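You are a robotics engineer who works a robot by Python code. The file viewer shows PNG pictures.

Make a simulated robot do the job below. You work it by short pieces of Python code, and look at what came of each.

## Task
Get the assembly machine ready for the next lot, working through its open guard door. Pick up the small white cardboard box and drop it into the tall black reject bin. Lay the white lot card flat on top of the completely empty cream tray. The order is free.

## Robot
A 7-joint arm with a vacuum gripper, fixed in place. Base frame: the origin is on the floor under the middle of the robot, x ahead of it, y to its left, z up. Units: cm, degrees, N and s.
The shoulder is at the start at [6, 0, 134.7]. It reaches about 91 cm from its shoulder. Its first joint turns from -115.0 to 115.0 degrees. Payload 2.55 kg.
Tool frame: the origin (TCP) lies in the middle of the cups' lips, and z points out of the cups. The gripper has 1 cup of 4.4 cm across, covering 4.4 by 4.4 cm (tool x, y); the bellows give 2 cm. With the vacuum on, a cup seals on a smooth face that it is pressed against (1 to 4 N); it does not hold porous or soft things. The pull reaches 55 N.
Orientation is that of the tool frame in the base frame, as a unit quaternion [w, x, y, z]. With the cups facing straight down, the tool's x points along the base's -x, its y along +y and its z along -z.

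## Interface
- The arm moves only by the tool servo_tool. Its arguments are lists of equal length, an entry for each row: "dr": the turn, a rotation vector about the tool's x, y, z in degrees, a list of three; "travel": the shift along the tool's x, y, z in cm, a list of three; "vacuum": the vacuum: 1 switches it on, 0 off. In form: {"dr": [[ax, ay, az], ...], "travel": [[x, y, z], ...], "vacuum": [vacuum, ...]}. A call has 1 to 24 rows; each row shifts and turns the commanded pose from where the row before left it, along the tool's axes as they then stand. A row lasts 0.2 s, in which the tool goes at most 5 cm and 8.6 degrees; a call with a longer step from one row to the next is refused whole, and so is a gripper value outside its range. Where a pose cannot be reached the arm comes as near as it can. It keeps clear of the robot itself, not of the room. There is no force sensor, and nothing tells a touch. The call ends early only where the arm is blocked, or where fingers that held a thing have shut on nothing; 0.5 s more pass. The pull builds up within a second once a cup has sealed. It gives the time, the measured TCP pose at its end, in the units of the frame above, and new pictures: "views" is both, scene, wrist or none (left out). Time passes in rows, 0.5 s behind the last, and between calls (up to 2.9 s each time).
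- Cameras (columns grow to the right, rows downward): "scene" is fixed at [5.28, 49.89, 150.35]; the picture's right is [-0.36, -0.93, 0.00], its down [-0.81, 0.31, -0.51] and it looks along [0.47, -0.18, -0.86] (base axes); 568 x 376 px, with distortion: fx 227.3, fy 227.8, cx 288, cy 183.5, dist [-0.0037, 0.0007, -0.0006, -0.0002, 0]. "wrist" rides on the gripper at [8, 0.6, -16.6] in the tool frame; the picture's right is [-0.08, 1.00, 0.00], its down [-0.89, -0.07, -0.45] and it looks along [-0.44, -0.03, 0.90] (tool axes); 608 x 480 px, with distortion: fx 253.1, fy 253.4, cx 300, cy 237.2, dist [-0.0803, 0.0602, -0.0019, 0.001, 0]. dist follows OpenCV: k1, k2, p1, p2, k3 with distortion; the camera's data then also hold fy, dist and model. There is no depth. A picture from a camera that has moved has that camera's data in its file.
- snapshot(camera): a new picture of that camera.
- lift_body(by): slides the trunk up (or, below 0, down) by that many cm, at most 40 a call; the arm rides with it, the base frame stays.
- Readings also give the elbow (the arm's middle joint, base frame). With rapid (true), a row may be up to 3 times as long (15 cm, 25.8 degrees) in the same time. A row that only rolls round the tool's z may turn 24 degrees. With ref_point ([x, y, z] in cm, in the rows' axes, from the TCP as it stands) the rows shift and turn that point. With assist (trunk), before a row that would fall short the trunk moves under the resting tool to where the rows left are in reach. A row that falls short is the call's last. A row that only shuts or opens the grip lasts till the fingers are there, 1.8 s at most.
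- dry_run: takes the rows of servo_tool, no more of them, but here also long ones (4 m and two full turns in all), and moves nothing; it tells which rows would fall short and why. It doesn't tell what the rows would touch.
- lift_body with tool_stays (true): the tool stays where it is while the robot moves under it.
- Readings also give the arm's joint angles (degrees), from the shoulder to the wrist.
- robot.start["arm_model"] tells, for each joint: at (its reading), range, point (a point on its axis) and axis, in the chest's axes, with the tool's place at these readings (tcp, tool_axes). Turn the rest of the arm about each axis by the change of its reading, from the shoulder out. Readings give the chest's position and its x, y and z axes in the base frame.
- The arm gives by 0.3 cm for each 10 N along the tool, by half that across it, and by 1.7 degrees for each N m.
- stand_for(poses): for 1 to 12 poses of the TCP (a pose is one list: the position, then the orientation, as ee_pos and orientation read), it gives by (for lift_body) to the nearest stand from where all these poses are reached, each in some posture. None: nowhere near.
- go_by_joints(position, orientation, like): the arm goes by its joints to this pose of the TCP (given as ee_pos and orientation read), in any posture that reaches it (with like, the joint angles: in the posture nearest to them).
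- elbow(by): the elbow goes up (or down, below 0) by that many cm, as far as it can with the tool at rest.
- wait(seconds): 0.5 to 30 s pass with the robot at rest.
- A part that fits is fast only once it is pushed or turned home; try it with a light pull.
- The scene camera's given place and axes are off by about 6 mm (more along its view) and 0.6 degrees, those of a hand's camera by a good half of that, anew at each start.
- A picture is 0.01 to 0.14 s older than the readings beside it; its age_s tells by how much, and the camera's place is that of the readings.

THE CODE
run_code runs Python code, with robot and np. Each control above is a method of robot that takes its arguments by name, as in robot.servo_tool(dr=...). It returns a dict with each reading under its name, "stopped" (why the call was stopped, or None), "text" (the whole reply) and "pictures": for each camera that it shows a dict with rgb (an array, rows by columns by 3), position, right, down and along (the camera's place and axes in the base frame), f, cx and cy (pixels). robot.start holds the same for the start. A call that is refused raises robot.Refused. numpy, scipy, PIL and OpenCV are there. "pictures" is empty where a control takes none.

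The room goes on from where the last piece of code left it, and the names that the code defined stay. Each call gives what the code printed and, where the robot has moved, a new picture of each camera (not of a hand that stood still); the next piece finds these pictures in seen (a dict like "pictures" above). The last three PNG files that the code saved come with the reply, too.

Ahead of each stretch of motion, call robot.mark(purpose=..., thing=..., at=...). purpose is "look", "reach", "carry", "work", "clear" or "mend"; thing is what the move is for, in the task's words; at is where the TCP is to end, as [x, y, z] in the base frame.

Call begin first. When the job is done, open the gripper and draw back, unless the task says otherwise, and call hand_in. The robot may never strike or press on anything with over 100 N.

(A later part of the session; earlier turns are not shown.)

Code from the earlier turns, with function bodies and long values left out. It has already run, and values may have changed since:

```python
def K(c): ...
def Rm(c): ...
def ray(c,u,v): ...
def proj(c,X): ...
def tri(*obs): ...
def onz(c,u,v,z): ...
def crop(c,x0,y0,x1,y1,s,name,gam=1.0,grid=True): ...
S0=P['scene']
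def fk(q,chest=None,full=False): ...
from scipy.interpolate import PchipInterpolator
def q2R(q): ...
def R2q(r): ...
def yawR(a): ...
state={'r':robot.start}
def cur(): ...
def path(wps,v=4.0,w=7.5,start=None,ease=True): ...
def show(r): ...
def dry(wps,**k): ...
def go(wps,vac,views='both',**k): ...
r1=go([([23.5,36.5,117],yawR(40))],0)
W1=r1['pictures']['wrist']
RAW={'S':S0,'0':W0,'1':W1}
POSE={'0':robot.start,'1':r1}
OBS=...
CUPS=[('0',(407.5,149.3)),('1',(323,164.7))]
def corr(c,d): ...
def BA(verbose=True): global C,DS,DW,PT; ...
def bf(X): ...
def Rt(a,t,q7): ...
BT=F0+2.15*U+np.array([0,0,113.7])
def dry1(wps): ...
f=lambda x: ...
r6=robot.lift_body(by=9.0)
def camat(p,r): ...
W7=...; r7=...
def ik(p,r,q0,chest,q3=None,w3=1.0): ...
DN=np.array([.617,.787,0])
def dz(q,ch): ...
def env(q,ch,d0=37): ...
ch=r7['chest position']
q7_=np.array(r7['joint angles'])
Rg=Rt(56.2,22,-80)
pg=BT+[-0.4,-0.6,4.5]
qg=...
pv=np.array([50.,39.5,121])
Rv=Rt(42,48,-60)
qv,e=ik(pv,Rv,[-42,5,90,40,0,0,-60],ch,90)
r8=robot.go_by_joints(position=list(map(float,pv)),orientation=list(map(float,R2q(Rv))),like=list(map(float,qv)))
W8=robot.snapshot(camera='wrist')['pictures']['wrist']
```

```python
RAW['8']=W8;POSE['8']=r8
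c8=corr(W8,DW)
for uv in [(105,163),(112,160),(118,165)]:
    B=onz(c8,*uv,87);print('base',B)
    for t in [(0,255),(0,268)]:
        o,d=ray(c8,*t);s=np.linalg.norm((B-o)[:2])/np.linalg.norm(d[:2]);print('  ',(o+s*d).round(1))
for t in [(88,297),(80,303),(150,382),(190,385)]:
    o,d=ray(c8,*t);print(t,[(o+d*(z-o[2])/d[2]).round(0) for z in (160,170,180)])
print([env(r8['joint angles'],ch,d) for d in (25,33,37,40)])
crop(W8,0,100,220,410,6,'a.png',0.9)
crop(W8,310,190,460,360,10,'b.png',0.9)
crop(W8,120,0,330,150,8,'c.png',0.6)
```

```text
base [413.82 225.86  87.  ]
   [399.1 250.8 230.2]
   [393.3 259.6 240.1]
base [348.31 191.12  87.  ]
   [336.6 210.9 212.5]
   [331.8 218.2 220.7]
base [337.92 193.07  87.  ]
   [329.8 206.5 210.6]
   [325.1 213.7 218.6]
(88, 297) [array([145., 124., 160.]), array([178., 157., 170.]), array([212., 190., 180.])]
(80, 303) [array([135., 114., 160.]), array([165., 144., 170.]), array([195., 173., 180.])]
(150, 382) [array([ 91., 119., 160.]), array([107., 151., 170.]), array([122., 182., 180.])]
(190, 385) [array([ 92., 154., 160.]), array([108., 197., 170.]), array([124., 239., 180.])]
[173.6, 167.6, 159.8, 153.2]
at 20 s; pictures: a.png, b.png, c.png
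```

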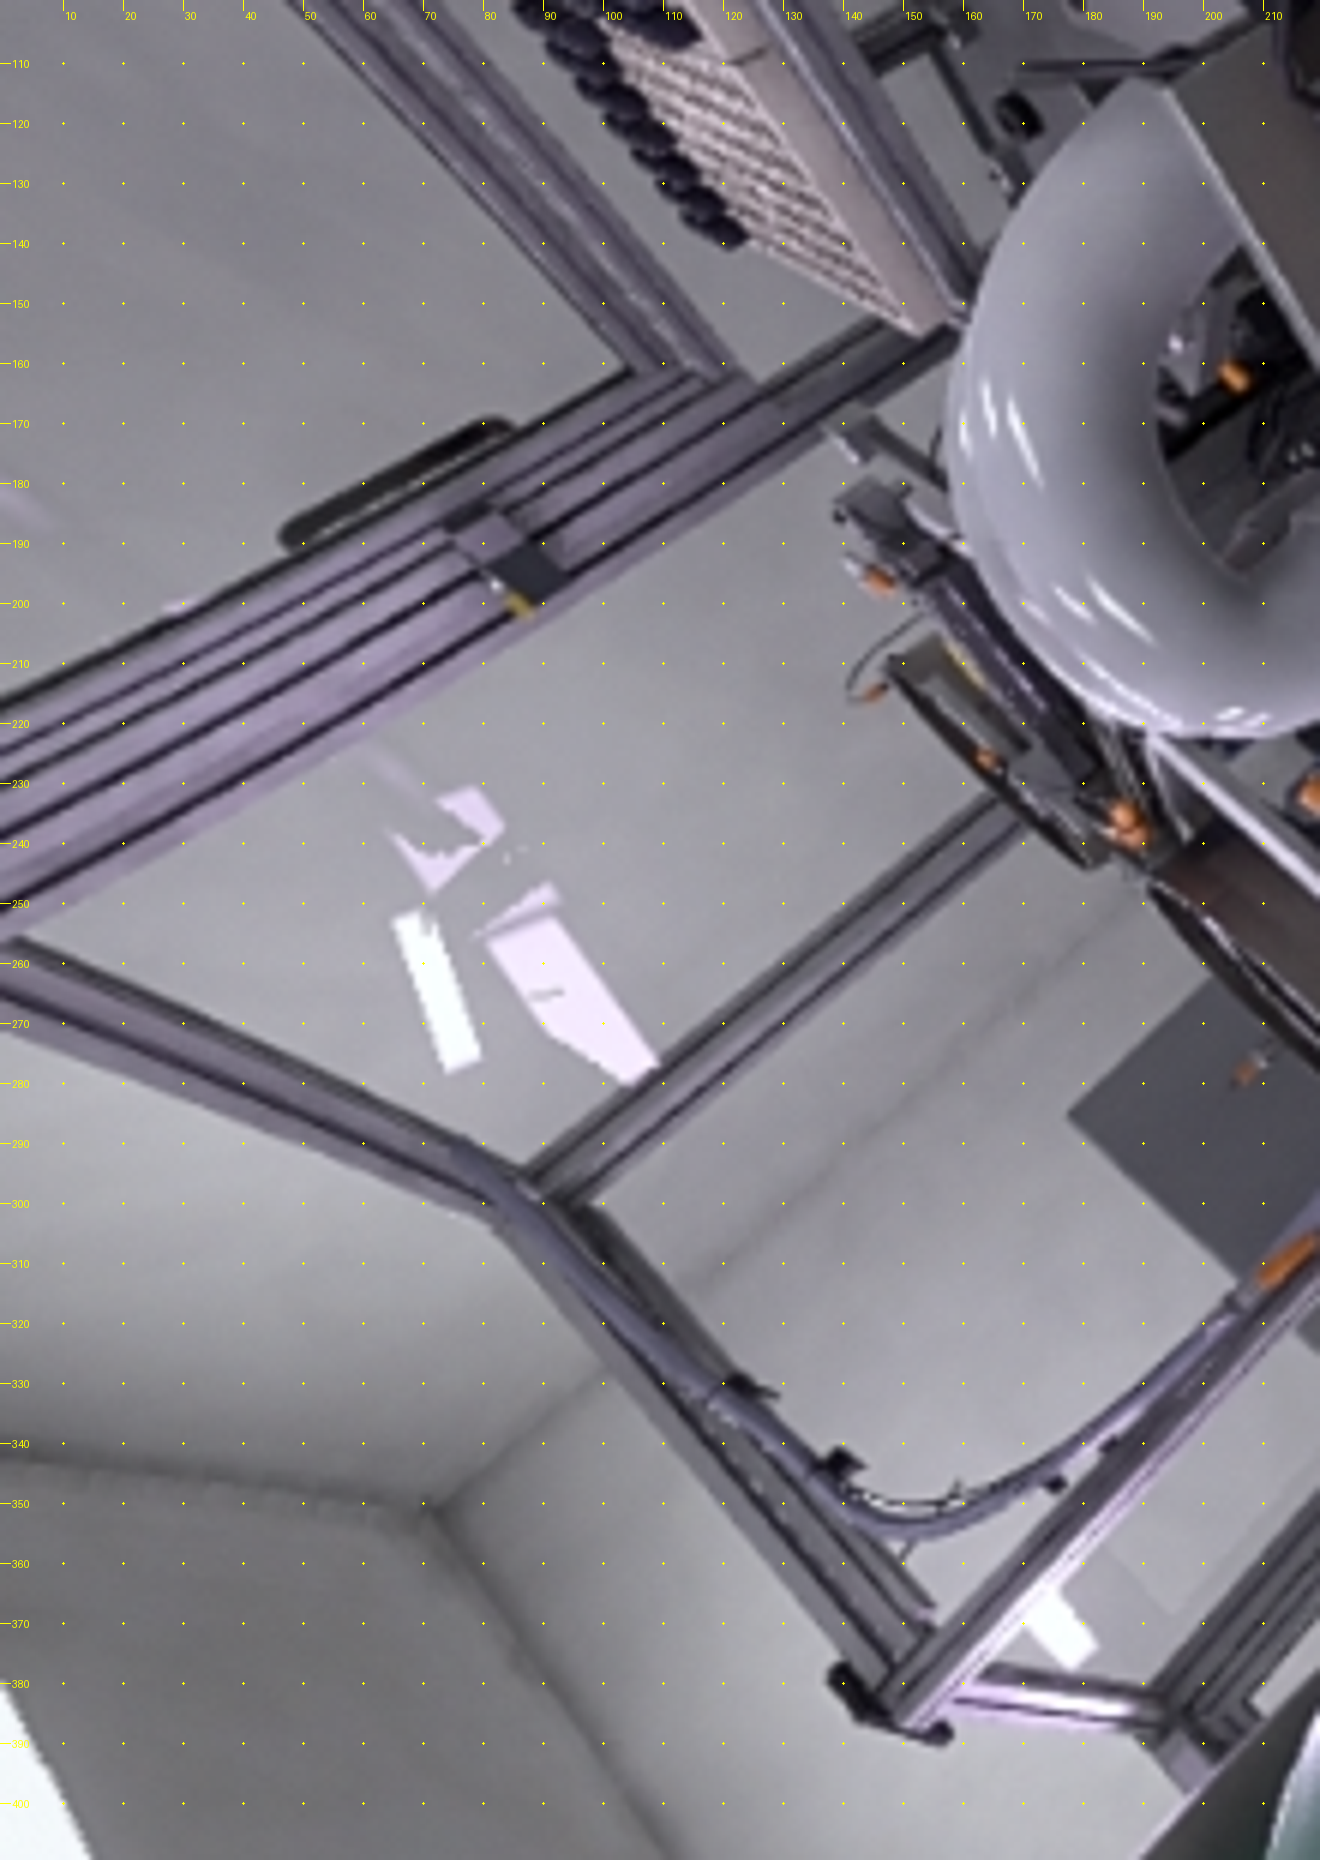

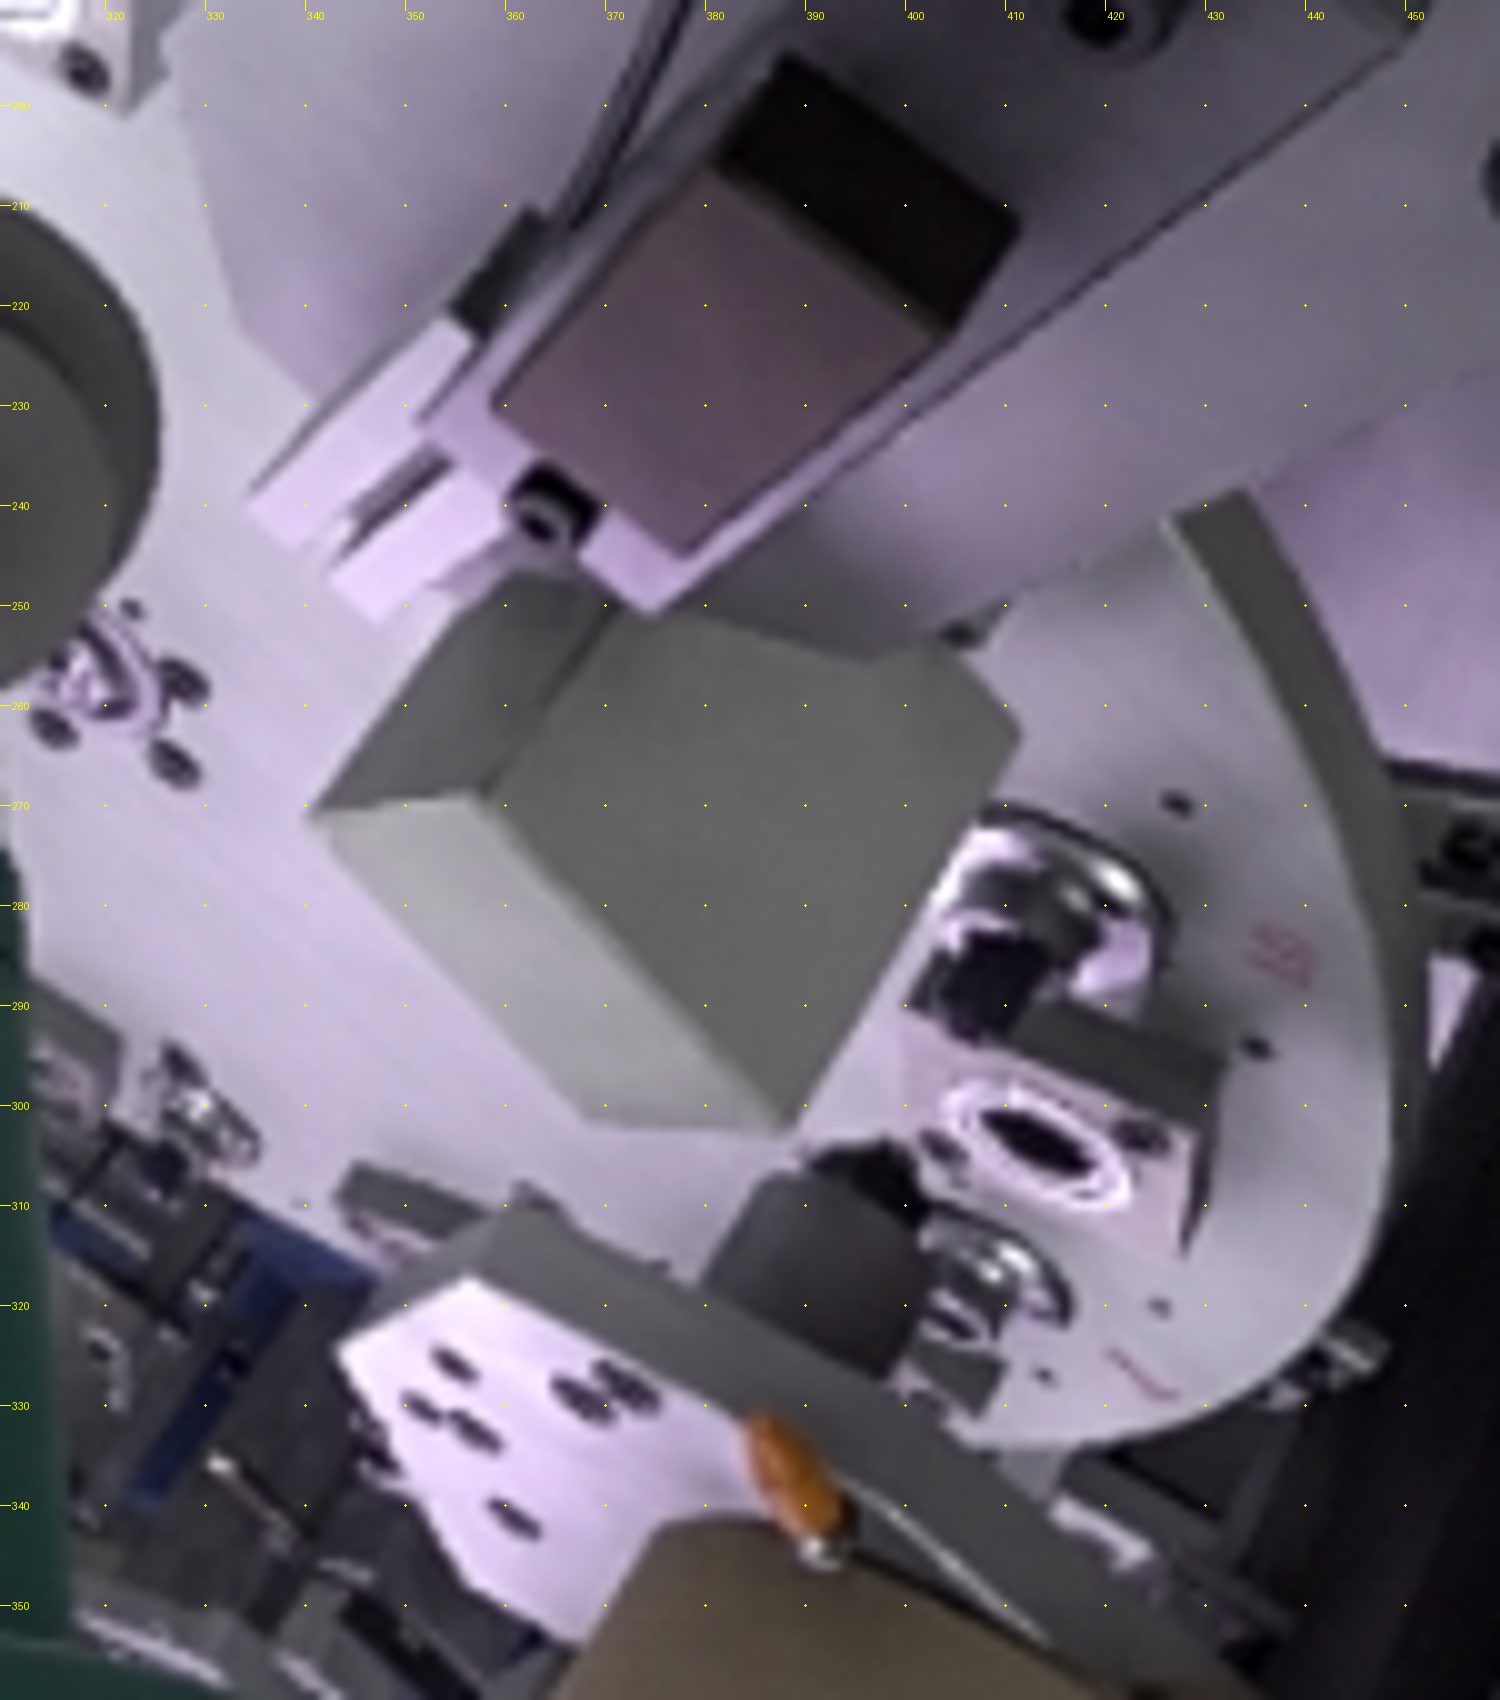

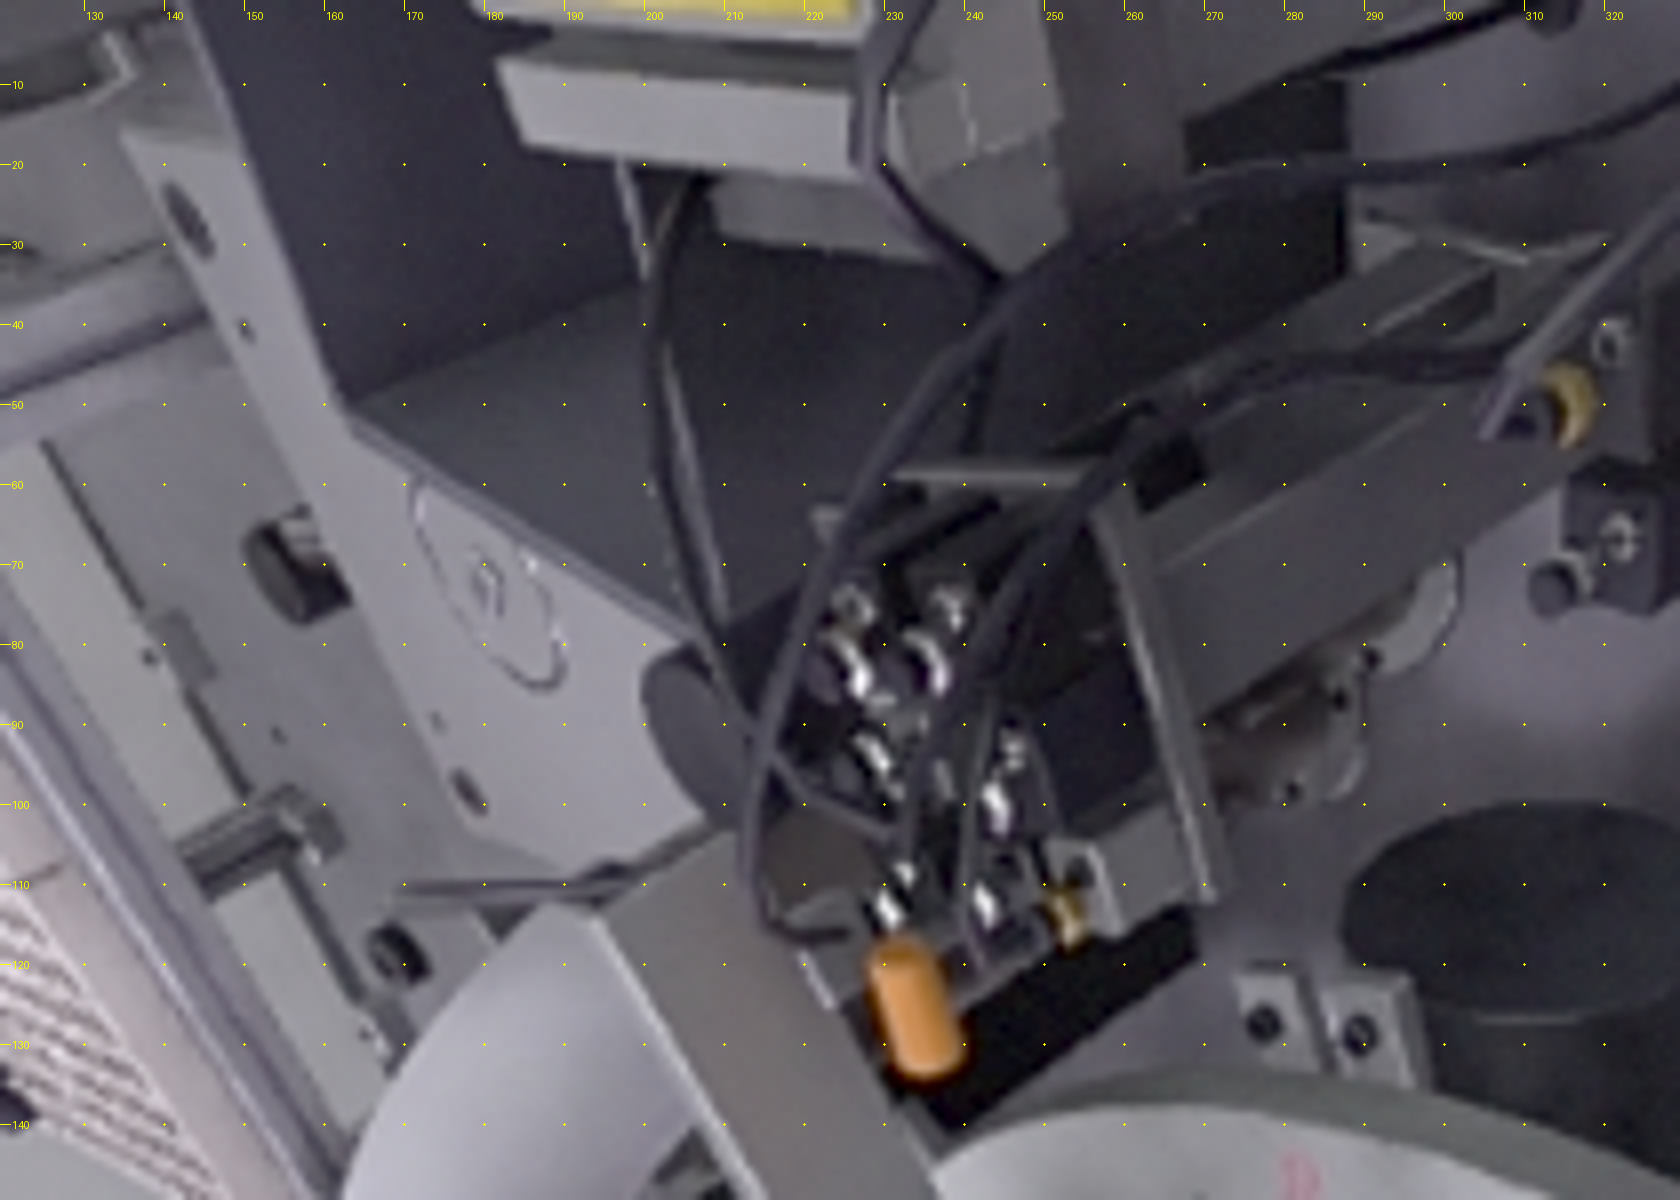

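```python
print([onz(C['S'],*uv,87) for uv in [(340,113),(271,24),(258,17),(236,3)]],[onz(C['S'],*uv,84.1) for uv in [(261,26),(258,22),(238,9)]])
print([onz(C['1'],*uv,87) for uv in [(85,235),(28,398),(35,425),(48,455)]])
o,d=ray(c8,0,255);print(o,d/np.linalg.norm(d[:2]))
OBS['box top near L']={'0':(535.7,337),'8':(368.3,301.6)}
OBS['box top near R']['0']=(516.3,326.6)
for n,uv in {'box top near R':(388.5,303.2),'box top far R':(357.5,268.8),'box top far L':(340,271.2),'box bot near R':(411.8,262.8),'blk bolt L':(363.5,241.7),'blk topL':(374.5,251.3),'slide end':(347,251.8),'dial hole':(427.2,269.8),'dial hole3':(435,294.2),'dial hole2':(405.5,252.7),'orange tip':(385.5,332),'brass':(252.6,114),'orange2':(234,125.5),'binFL':(162,52),'plate far c':(407.3,104.6),'plate near c':(500.5,204.5),'foot bolt':(394,19.5),'tray nearL':(583.5,66),'shelf L':(269.5,112.3),'pin':(278,177.5),'press foot bolt3':(579.5,263.5),'brassTL':(377.8,245.3),'brassTR':(404,223.5),'brassFR':(380,206.5)}.items():
    e=np.linalg.norm(proj(c8,PT[n])[0]-uv)
    if e<5: OBS[n]['8']=uv
    else: print('skip',n,proj(c8,PT[n])[0],uv)
BA(False)
for n in PT:
    if 'box' in n or 'bin' in n or 'orange' in n: print(n,PT[n].round(2),{k:round(float(np.linalg.norm(proj(C[k],PT[n])[0]-uv)),1) for k,uv in OBS[n].items()})
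B4=[PT['box top '+k] for k in ('near R','far R','far L','near L')];print([np.linalg.norm(B4[i]-B4[i-1]).round(2) for i in range(4)],np.mean(B4,0))
crop(S0,215,0,300,45,16,'a.png',0.7)
crop(W1,0,380,110,480,10,'b.png',0.6)
```

```text
[array([60.52,  7.06, 87.  ]), array([132.22,  10.18,  87.  ]), array([141.67,  14.38,  87.  ]), array([161.59,  21.42,  87.  ])] [array([138.08,  14.11,  84.1 ]), array([142.75,  14.36,  84.1 ]), array([161.19,  20.89,  84.1 ])]
[array([62.81,  7.13, 87.  ]), array([129.45,   9.42,  87.  ]), array([142.97,  14.4 ,  87.  ]), array([159.56,  22.35,  87.  ])]
[ 42.27475674  23.24161668 129.34827886] [0.84320137 0.53759786 0.23821846]
skip dial hole2 [390.54497861 218.24401452] (405.5, 252.7)
skip press foot bolt3 [606.27683183 213.12006711] (579.5, 263.5)
scene [-0.46  0.81  1.56  0.23 -0.6  -0.21] wrist [ 0.28  0.01 -1.49  0.23  0.1   0.02] cost 96.75430886866427 256
[[ 0.04  0.04 -0.02 -0.08 -0.1   0.03]
 [ 0.01 -0.    0.04 -0.02 -0.08  0.01]
 [-0.02  0.01 -0.01  0.    0.04 -0.02]
 [-0.04 -0.07  0.02 -0.01  0.11 -0.01]
 [-0.04 -0.01 -0.01 -0.02  0.01  0.05]
 [ 0.06  0.   -0.01  0.01 -0.01 -0.02]
 [-0.    0.01 -0.01  0.16  0.04 -0.04]]
box top near R [ 40.95  58.24 113.75] {'S': 0.6, '0': 0.6, '8': 0.4}
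box top far R [ 46.78  54.47 113.63] {'S': 0.1, '0': 0.1, '7': 0.9, '8': 0.9}
box top far L [ 49.15  57.98 113.63] {'S': 0.3, '0': 0.8, '7': 0.9, '8': 0.1}
box bot near R [ 41.    58.2  105.88] {'S': 0.4, '0': 0.4, '1': 0.6, '8': 0.2}
orange tip [ 39.47  57.77 117.62] {'S': 0.1, '0': 0.1, '8': 0.1}
orange2 [ 72.21  44.66 108.7 ] {'S': 0.0, '0': 0.7, '7': 0.3, '8': 0.2}
binFL [ 92.7   39.97 104.69] {'S': 0.7, '1': 0.2, '8': 0.1}
binFR [ 91.48  30.24 104.28] {'S': 0.2, '1': 0.1}
box top near L [ 43.48  61.84 113.68] {'0': 0.1, '8': 0.1}
[np.float64(4.4), np.float64(6.94), np.float64(4.23), np.float64(6.86)] [ 45.08690951  58.13315451 113.67151073]
at 20 s; pictures: a.png, b.png
```

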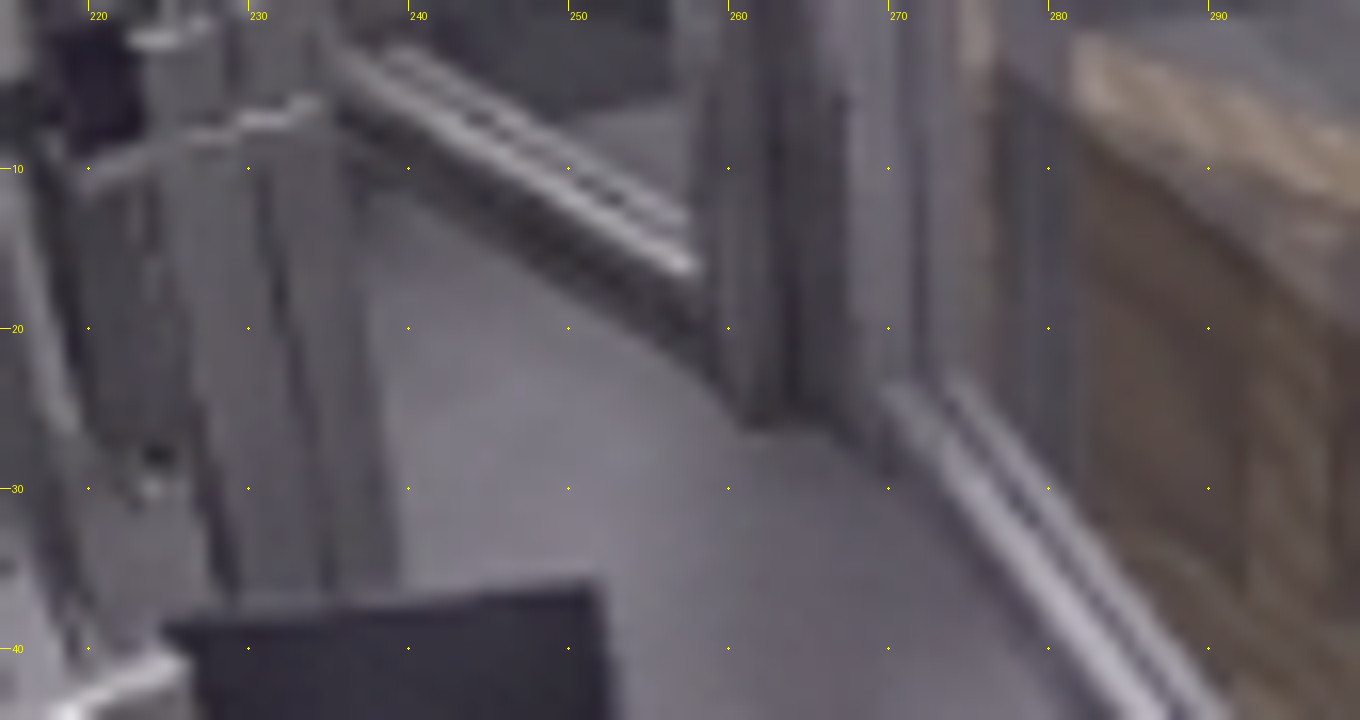

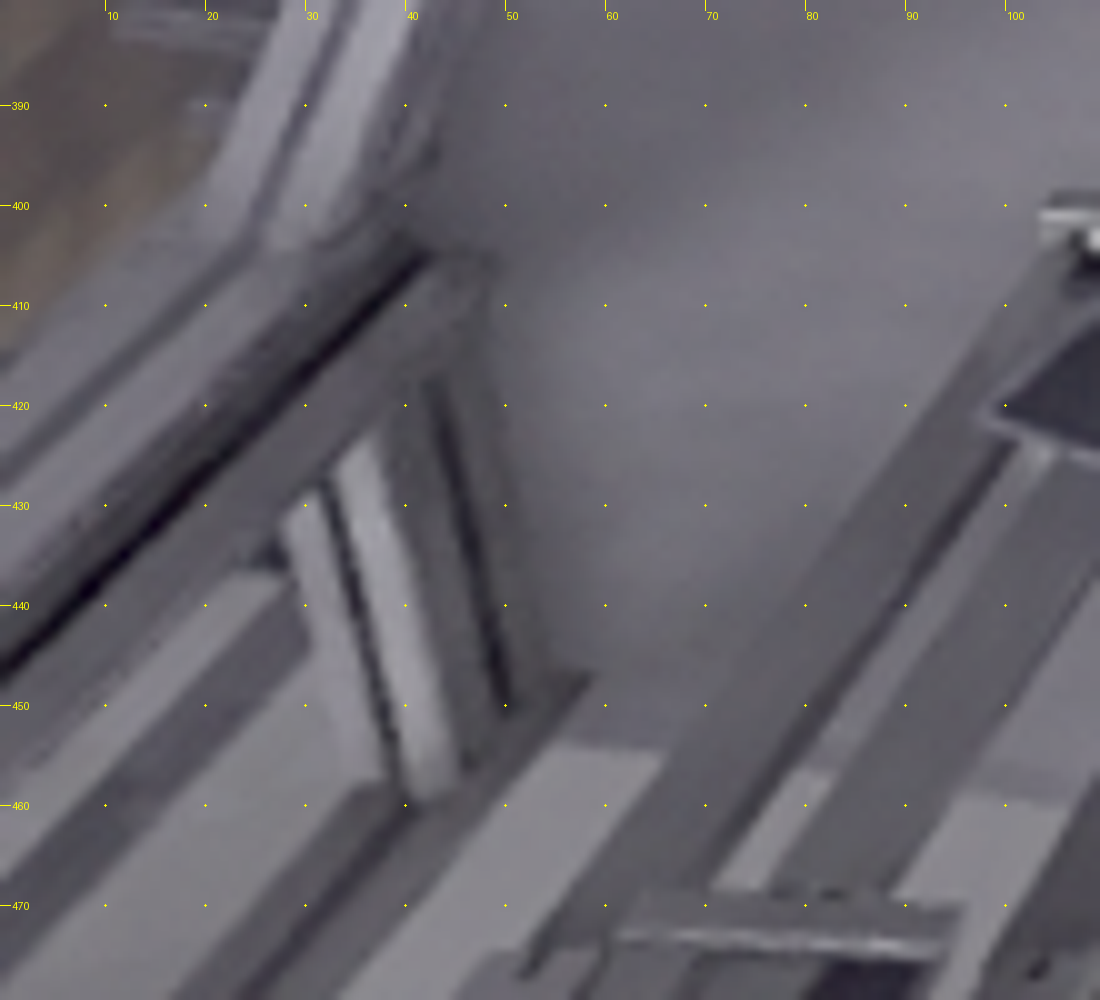

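```python
BT=np.mean(B4,0)
robot.mark(purpose='mend',thing='elbow clear of the guard door frame',at=[49.8,39.6,120.9])
r9=robot.elbow(by=-8);state['r']=r9;print(r9['text'])
print([env(r9['joint angles'],r9['chest position'],d) for d in (25,33,37,40)])
```

```text
time_s: 21.8
ee_pos: [49.83, 39.57, 120.9]
orientation: [-0.399, 0.711, -0.576, 0.062]
joint angles: [-41.8, 29.9, 13.7, 109.6, -0.5, -21.1, -59.5]
elbow: [21.36, 14.05, 166.14]
trunk travel left (down, up): [-98.8, 0.2]
chest position: [0.1, 0.3, 143.62]
chest axes: [[1.0, 0.0, -0.0006], [0.0, 1.0, -0.0023], [0.0006, 0.0023, 1.0]]
[173.6, 167.6, 159.9, 153.3]
at 22 s; pictures: scene, wrist
```

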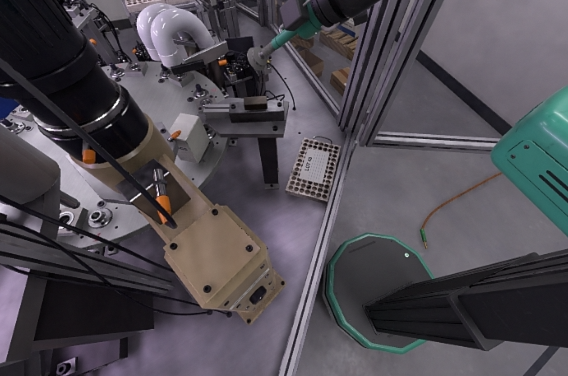

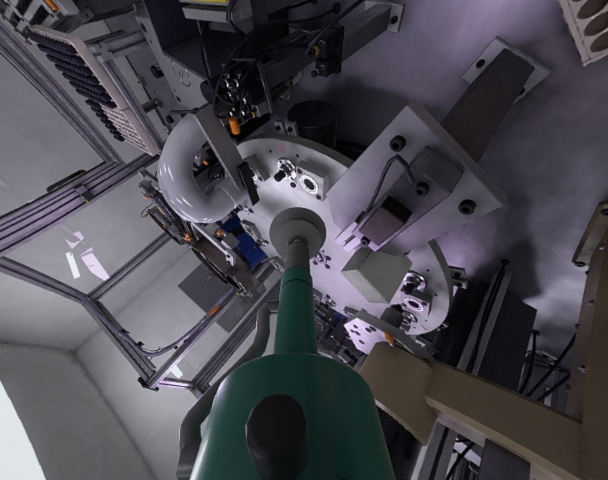

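```python
def sim(wps,chest,q0,start=None,q3=10,step=1):
    _,_,pp,rr=path(wps,start=start);q=np.array(q0,float)
    for i in range(0,len(pp)):
        q,e=ik(pp[i],rr[i],q,chest,q3)
        if i%step==0 or i==len(pp)-1: print(i,pp[i].round(1),q.round(0),round(e,2),[env(q,chest,d) for d in (25,33,37,40)])
    return q
AZ=56.2;RAD=np.array([np.cos(np.radians(AZ)),np.sin(np.radians(AZ)),0])
pre=(BT+2.5*RAD+[0,0,3.5],Rt(AZ,27,-80))
for dzt in (-7,-10):
    print(dzt);q=sim([([50.5,51,120.5],Rt(49,40,-70)),pre],np.array(ch)+[0,0,dzt],r9['joint angles'])
print('up');q=sim([(BT+[0,0,1.5],Rt(AZ,17.5,-80)),(BT,Rt(AZ,15.5,-80))],ch,q,start=pre)
```

```text
-7
0 [ 49.8  39.6 120.9] [-42.  22.  10. 112.   0. -11. -60.] 0.0 [168.8, 159.7, 153.8, 149.4]
1 [ 50.1  41.6 120.9] [-43.  24.  10. 107.   0.  -7. -62.] 0.0 [168.7, 161.1, 155.9, 151.9]
2 [ 50.4  45.5 120.8] [-46.  28.  10.  98. -21.   0. -44.] 0.0 [168.0, 162.8, 158.6, 155.3]
3 [ 50.5  49.1 120.6] [-48.  33.  10.  88.  -0.   8. -68.] 0.0 [166.4, 163.3, 160.0, 157.3]
4 [ 50.4  52.6 120.3] [-50.  38.  10.  76.   1.  18. -73.] 0.0 [164.3, 162.3, 160.3, 158.3]
5 [ 49.3  55.8 119.4] [-52.  45.  10.  64.   1.  28. -76.] 0.0 [161.5, 160.7, 159.4, 157.8]
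6 [ 47.5  58.8 118. ] [-55.  52.  10.  50.   0.  39. -79.] 0.0 [158.0, 157.8, 157.0, 156.0]
7 [ 46.5  60.2 117.2] [-56.  57.  10.  42.   0.  44. -80.] 0.0 [155.7, 155.7, 155.1, 154.4]
-10
0 [ 49.8  39.6 120.9] [-42.  18.  10. 111.   0.  -7. -60.] 0.0 [165.1, 156.9, 151.9, 148.2]
1 [ 50.1  41.6 120.9] [-43.  20.  10. 106.   1.  -3. -63.] 0.0 [165.7, 158.4, 153.8, 150.4]
2 [ 50.4  45.5 120.8] [-46.  25.  10.  97.  -1.   5. -63.] 0.0 [165.7, 160.2, 156.5, 153.6]
3 [ 50.5  49.1 120.6] [-48.  30.  10.  87.  -0.  12. -68.] 0.0 [164.5, 160.9, 157.9, 155.6]
4 [ 50.4  52.6 120.3] [-50.  36.  10.  75.   1.  21. -73.] 0.0 [162.3, 160.5, 158.3, 156.5]
5 [ 49.3  55.8 119.4] [-52.  42.  10.  62.   1.  32. -76.] 0.0 [159.5, 158.4, 157.4, 156.0]
6 [ 47.5  58.8 118. ] [-55.  50.  10.  48.   0.  42. -79.] 0.0 [155.9, 155.7, 155.2, 154.2]
7 [ 46.5  60.2 117.2] [-56.  55.  10.  40.   0.  48. -80.] 0.0 [153.6, 153.5, 153.3, 152.6]
up
0 [ 46.5  60.2 117.2] [-56.  63.  10.  43.   0.  37. -80.] 0.0 [159.5, 159.5, 158.7, 158.1]
1 [ 45.8  59.2 116.9] [-56.  63.  10.  43.   0.  41. -80.] 0.0 [159.6, 159.6, 158.8, 158.2]
2 [ 45.1  58.1 115.3] [-56.  69.  10.  31.   0.  52. -80.] 0.0 [156.3, 156.3, 155.9, 155.5]
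3 [ 45.1  58.1 113.7] [-56.  79.  -4.  34.   0.  55. -80.] 0.11 [154.6, 154.6, 154.3, 153.9]
at 22 s; pictures: none, as the robot has not moved
```

```python
SH=np.array([6.1,0.15,0])
def cyl(a,r,z,t,q7): return SH+np.array([r*np.cos(np.radians(a)),r*np.sin(np.radians(a)),z]),Rt(a,t,q7)
def tocyl(p): d=np.array(p)-SH;return np.degrees(np.arctan2(d[1],d[0])),np.hypot(d[0],d[1]),d[2]
def cpath(cs,n=6):
    cs=np.array(cs,float);f=PchipInterpolator(np.arange(len(cs)),cs)
    return [cyl(*f(s)) for s in np.linspace(0,len(cs)-1,n*(len(cs)-1)+1)[1:]]
aB,rB,zB=tocyl(BT);print(aB,rB,zB,tocyl(cur()[0]))
robot.mark(purpose='reach',thing='small white cardboard box',at=list(map(float,BT)))
r=robot.lift_body(by=-9,tool_stays=True);state['r']=r;show(r)
wps=cpath([(*tocyl(cur()[0]),48,-60),(49,67.5,120.5,40,-70),(aB,rB+2.5,zB+3.5,27,-82)])
d=dry(wps)
if r['stopped'] is None and 'every row' in d['text']:
    r10=go(wps,0,v=3,w=6)
    print([env(r10['joint angles'],r10['chest position'],d) for d in (25,33,37,40)])
    W10=r10['pictures']['wrist'];crop(W10,200,130,420,330,8,'a.png',0.9);crop(r10['pictures']['scene'],140,60,260,180,10,'b.png',0.9)
```

```text
56.0837693946102 69.87149146497622 113.67151073206742 (np.float64(42.03278407126547), np.float64(58.8748613586478), np.float64(120.9))
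{'stopped': None, 'time_s': 23.8, 'ee_pos': [49.94, 39.52, 121.16], 'orientation': [-0.399, 0.711, -0.576, 0.064], 'joint angles': [-41.9, 18.6, 10.2, 111.4, -0.7, -8.2, -59.3], 'elbow': [17.68, 10.72, 161.37], 'chest position': [0.01, 0.3, 134.81]}
7 every row is in reach
{'stopped': None, 'time_s': 26.1, 'ee_pos': [46.64, 60.36, 117.03], 'orientation': [-0.229, 0.907, -0.348, 0.054], 'joint angles': [-55.9, 60.8, -5.5, 53.7, 0.1, 43.5, -82.1], 'elbow': [21.76, 23.76, 148.57], 'chest position': [-0.04, 0.51, 134.79]}
[156.0, 155.9, 155.3, 154.6]
at 26 s; pictures: scene, wrist, a.png, b.png
```

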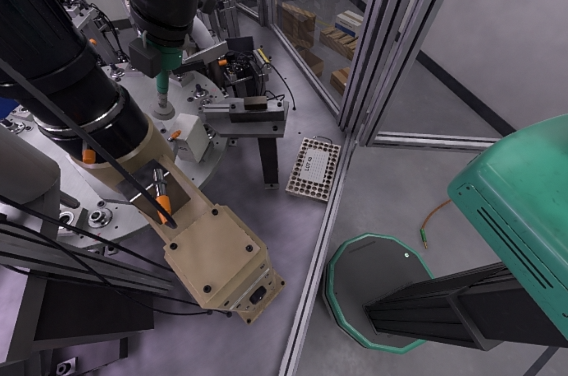

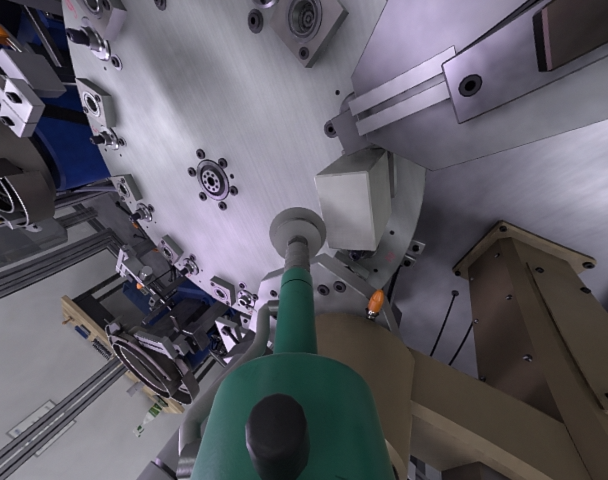

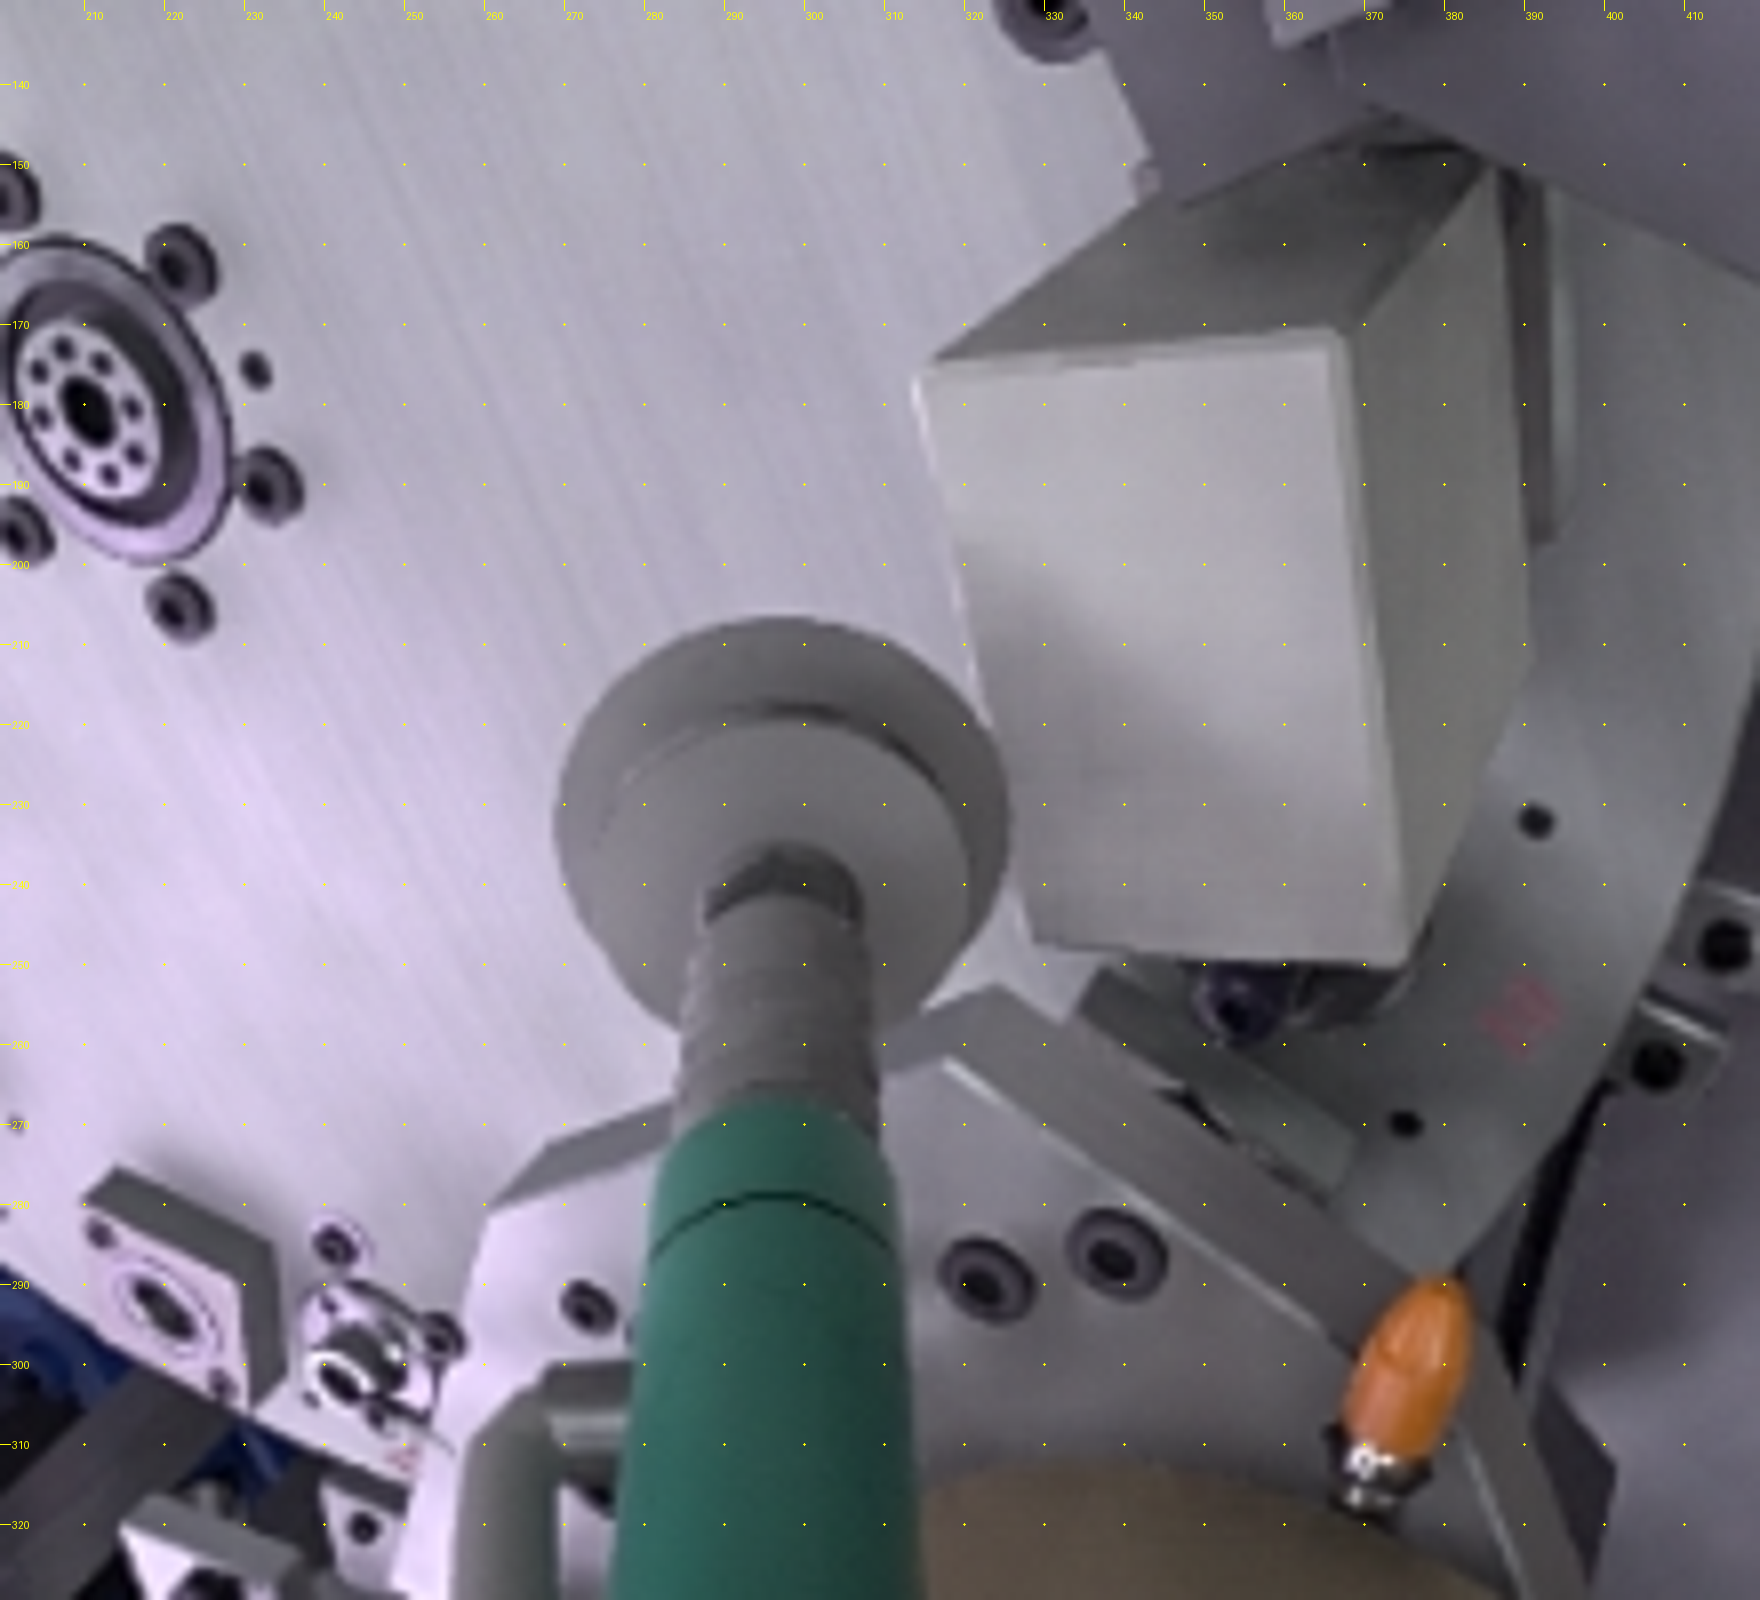

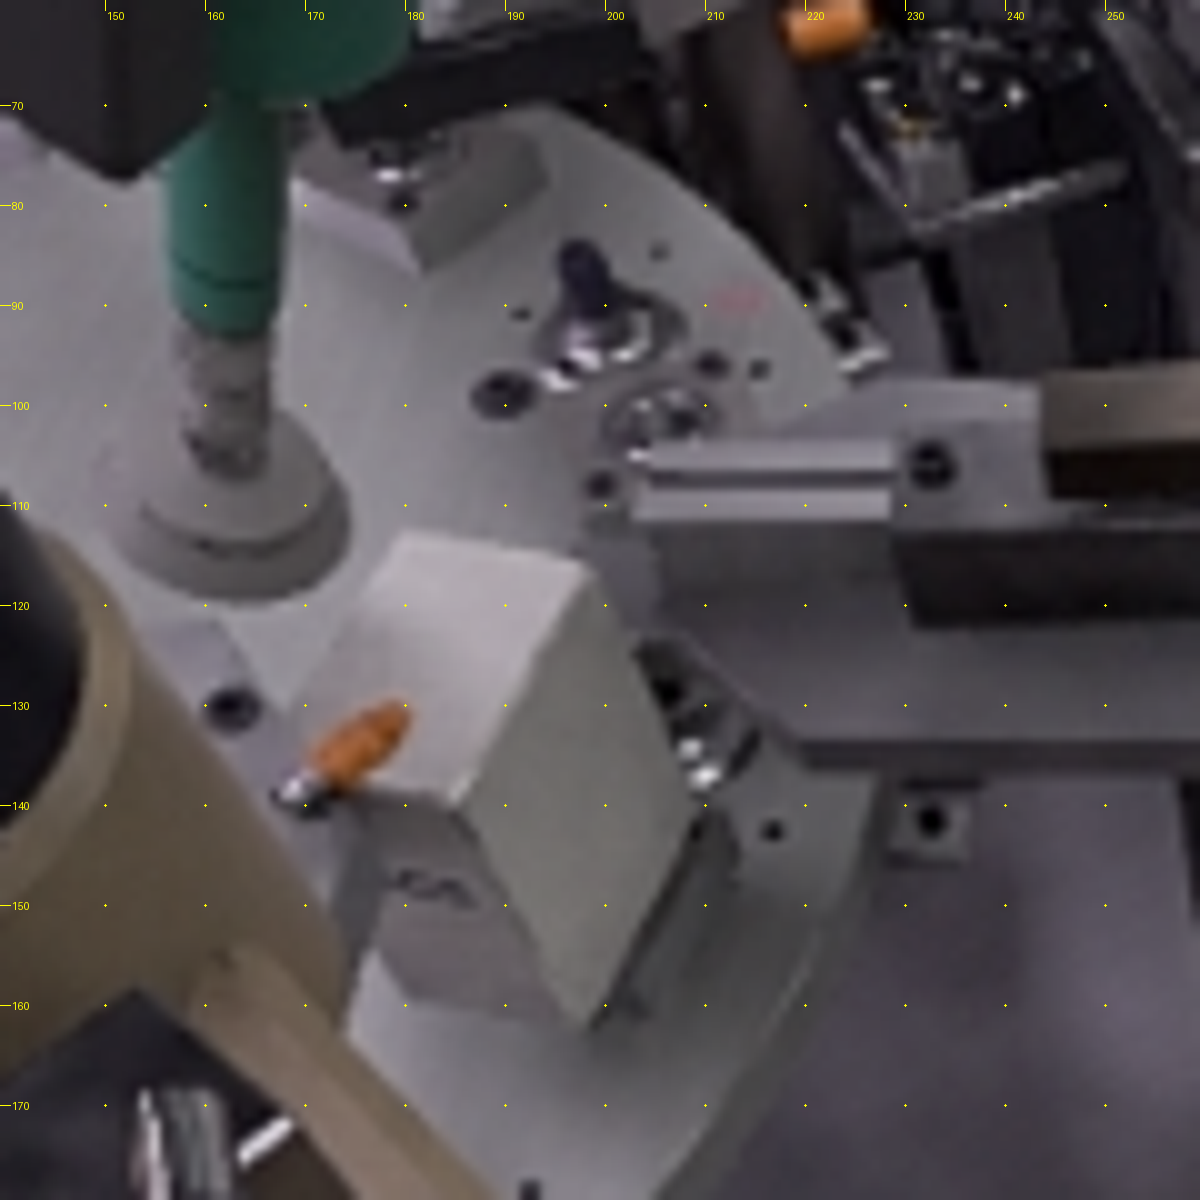

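```python
RAW['10']=W10;POSE['10']=r10
c=corr(W10,DW)
for n,uv in {'box top near R':(375.8,250.8),'box top far R':(367.3,171),'box top far L':(313.5,175),'box top near L':(328,247.8),'blk bolt L':(470.5,85.5),'blk topL':(459.5,124),'slide end':(359,135.5),'dial hole':(391.5,232.1),'dial hole3':(375.2,269.9),'orange tip':(380,291),'box bot near R':(391.5,212)}.items():
    e=np.linalg.norm(proj(c,PT[n])[0]-uv);print(n,proj(c,PT[n])[0].round(1),uv)
    if e<5: OBS[n]['10']=uv
CUPS.append(('10',(162,109.7)))
BA(False)
B4=[PT['box top '+k] for k in ('near R','far R','far L','near L')];print(np.round(B4,2),[np.linalg.norm(B4[i]-B4[i-1]).round(2) for i in range(4)],np.mean(B4,0))
B5=[onz(C['10'],*OBS['box top '+k]['10'],113.7) for k in ('near R','far R','far L','near L')];print(np.round(B5,2),[np.linalg.norm(B5[i]-B5[i-1]).round(2) for i in range(4)],np.mean(B5,0))
print('nest',[bf(onz(C['10'],*uv,105.8)) for uv in [(393.5,197.5),(392.5,153)]],[bf(onz(C['0'],*uv,105.8)) for uv in [(472,297.5),(453,315)]], bf(PT['box bot near R']))
q,e=ik(cur()[0],cur()[1],r10['joint angles'],ch,-5);print(q.round(1),[env(q,ch,d) for d in (25,33,37,40)])
```

```text
box top near R [373.3 252.1] (375.8, 250.8)
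box top far R [363.3 172.1] (367.3, 171)
box top far L [312.8 176.7] (313.5, 175)
box top near L [326.4 248. ] (328, 247.8)
blk bolt L [467.6  87.7] (470.5, 85.5)
blk topL [458.3 124.8] (459.5, 124)
slide end [358.2 136.1] (359, 135.5)
dial hole [390.4 232.8] (391.5, 232.1)
dial hole3 [373.8 270.5] (375.2, 269.9)
orange tip [378.5 291.9] (380, 291)
box bot near R [389.7 213.2] (391.5, 212)
scene [-0.45  0.82  1.64  0.22 -0.61 -0.2 ] wrist [ 0.28  0.01 -1.44  0.22  0.11  0.02] cost 107.80373665554924 280
[[ 0.05  0.05 -0.   -0.08 -0.1   0.04]
 [ 0.01 -0.    0.05 -0.03 -0.08  0.01]
 [-0.02  0.01 -0.01 -0.    0.04 -0.02]
 [-0.05 -0.07  0.01 -0.01  0.12 -0.01]
 [-0.02 -0.01 -0.02 -0.04 -0.01  0.05]
 [ 0.07 -0.   -0.01 -0.   -0.03 -0.02]
 [ 0.02 -0.   -0.03  0.15  0.   -0.03]
 [-0.04  0.03  0.01  0.05  0.08 -0.02]]
[[ 40.94  58.13 113.72]
 [ 46.68  54.32 113.64]
 [ 49.2   57.97 113.56]
 [ 43.44  61.8  113.66]] [np.float64(4.44), np.float64(6.9), np.float64(4.44), np.float64(6.91)] [ 45.06487784  58.05508885 113.64625888]
[[ 40.93  58.11 113.7 ]
 [ 46.67  54.27 113.7 ]
 [ 49.21  57.89 113.7 ]
 [ 43.43  61.79 113.7 ]] [np.float64(4.45), np.float64(6.91), np.float64(4.42), np.float64(6.97)] [ 45.06   58.015 113.7  ]
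nest [array([ -0.24,  -1.74, 105.8 ]), array([ -0.67,   2.86, 105.8 ])] [array([ -0.38,  -1.85, 105.8 ]), array([ -0.59,   2.95, 105.8 ])] [  0.17  -3.39 105.85]
[-56.2  69.6  -5.   52.5  -0.4  35.6 -81.5] [160.1, 160.1, 159.5, 158.7]
at 26 s; pictures: none, as the robot has not moved
```

```python
BT=np.array([45.06,58.03,113.66]);aB,rB,zB=tocyl(BT)
robot.mark(purpose='reach',thing='small white cardboard box',at=list(map(float,BT)))
r=robot.lift_body(by=8.9,tool_stays=True);state['r']=r;print(r['text'])
wps=[cyl(aB,rB+0.7,zB+2.2,20.5,-82),cyl(aB,rB,zB+1.2,16.8,-82)]
d=dry(wps,v=1.2,w=3)
if r['stopped'] is None and 'every row' in d['text']:
    r11=go(wps,0,v=1.2,w=3)
    W11=r11['pictures']['wrist'];crop(W11,230,150,370,290,10,'a.png',0.9);crop(r11['pictures']['scene'],150,85,230,175,12,'b.png',0.9)
```

```text
time_s: 28.0
ee_pos: [46.66, 60.25, 116.99]
orientation: [-0.231, 0.907, -0.349, 0.053]
joint angles: [-55.9, 66.8, -2.9, 54.1, 0.2, 34.4, -82.2]
elbow: [22.71, 24.75, 152.86]
trunk travel left (down, up): [-98.7, 0.3]
chest position: [0.2, 0.39, 143.28]
chest axes: [[1.0, 0.0, -0.0007], [0.0, 1.0, -0.0032], [0.0007, 0.0032, 1.0]]
5 every row is in reach
{'stopped': None, 'time_s': 30.0, 'ee_pos': [44.98, 58.07, 114.82], 'orientation': [-0.141, 0.925, -0.352, 0.035], 'joint angles': [-56.0, 74.3, -6.2, 44.4, -0.2, 50.6, -82.2], 'elbow': [23.5, 25.8, 149.96], 'chest position': [0.2, 0.41, 143.28]}
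at 30 s; pictures: scene, wrist, a.png, b.png
```

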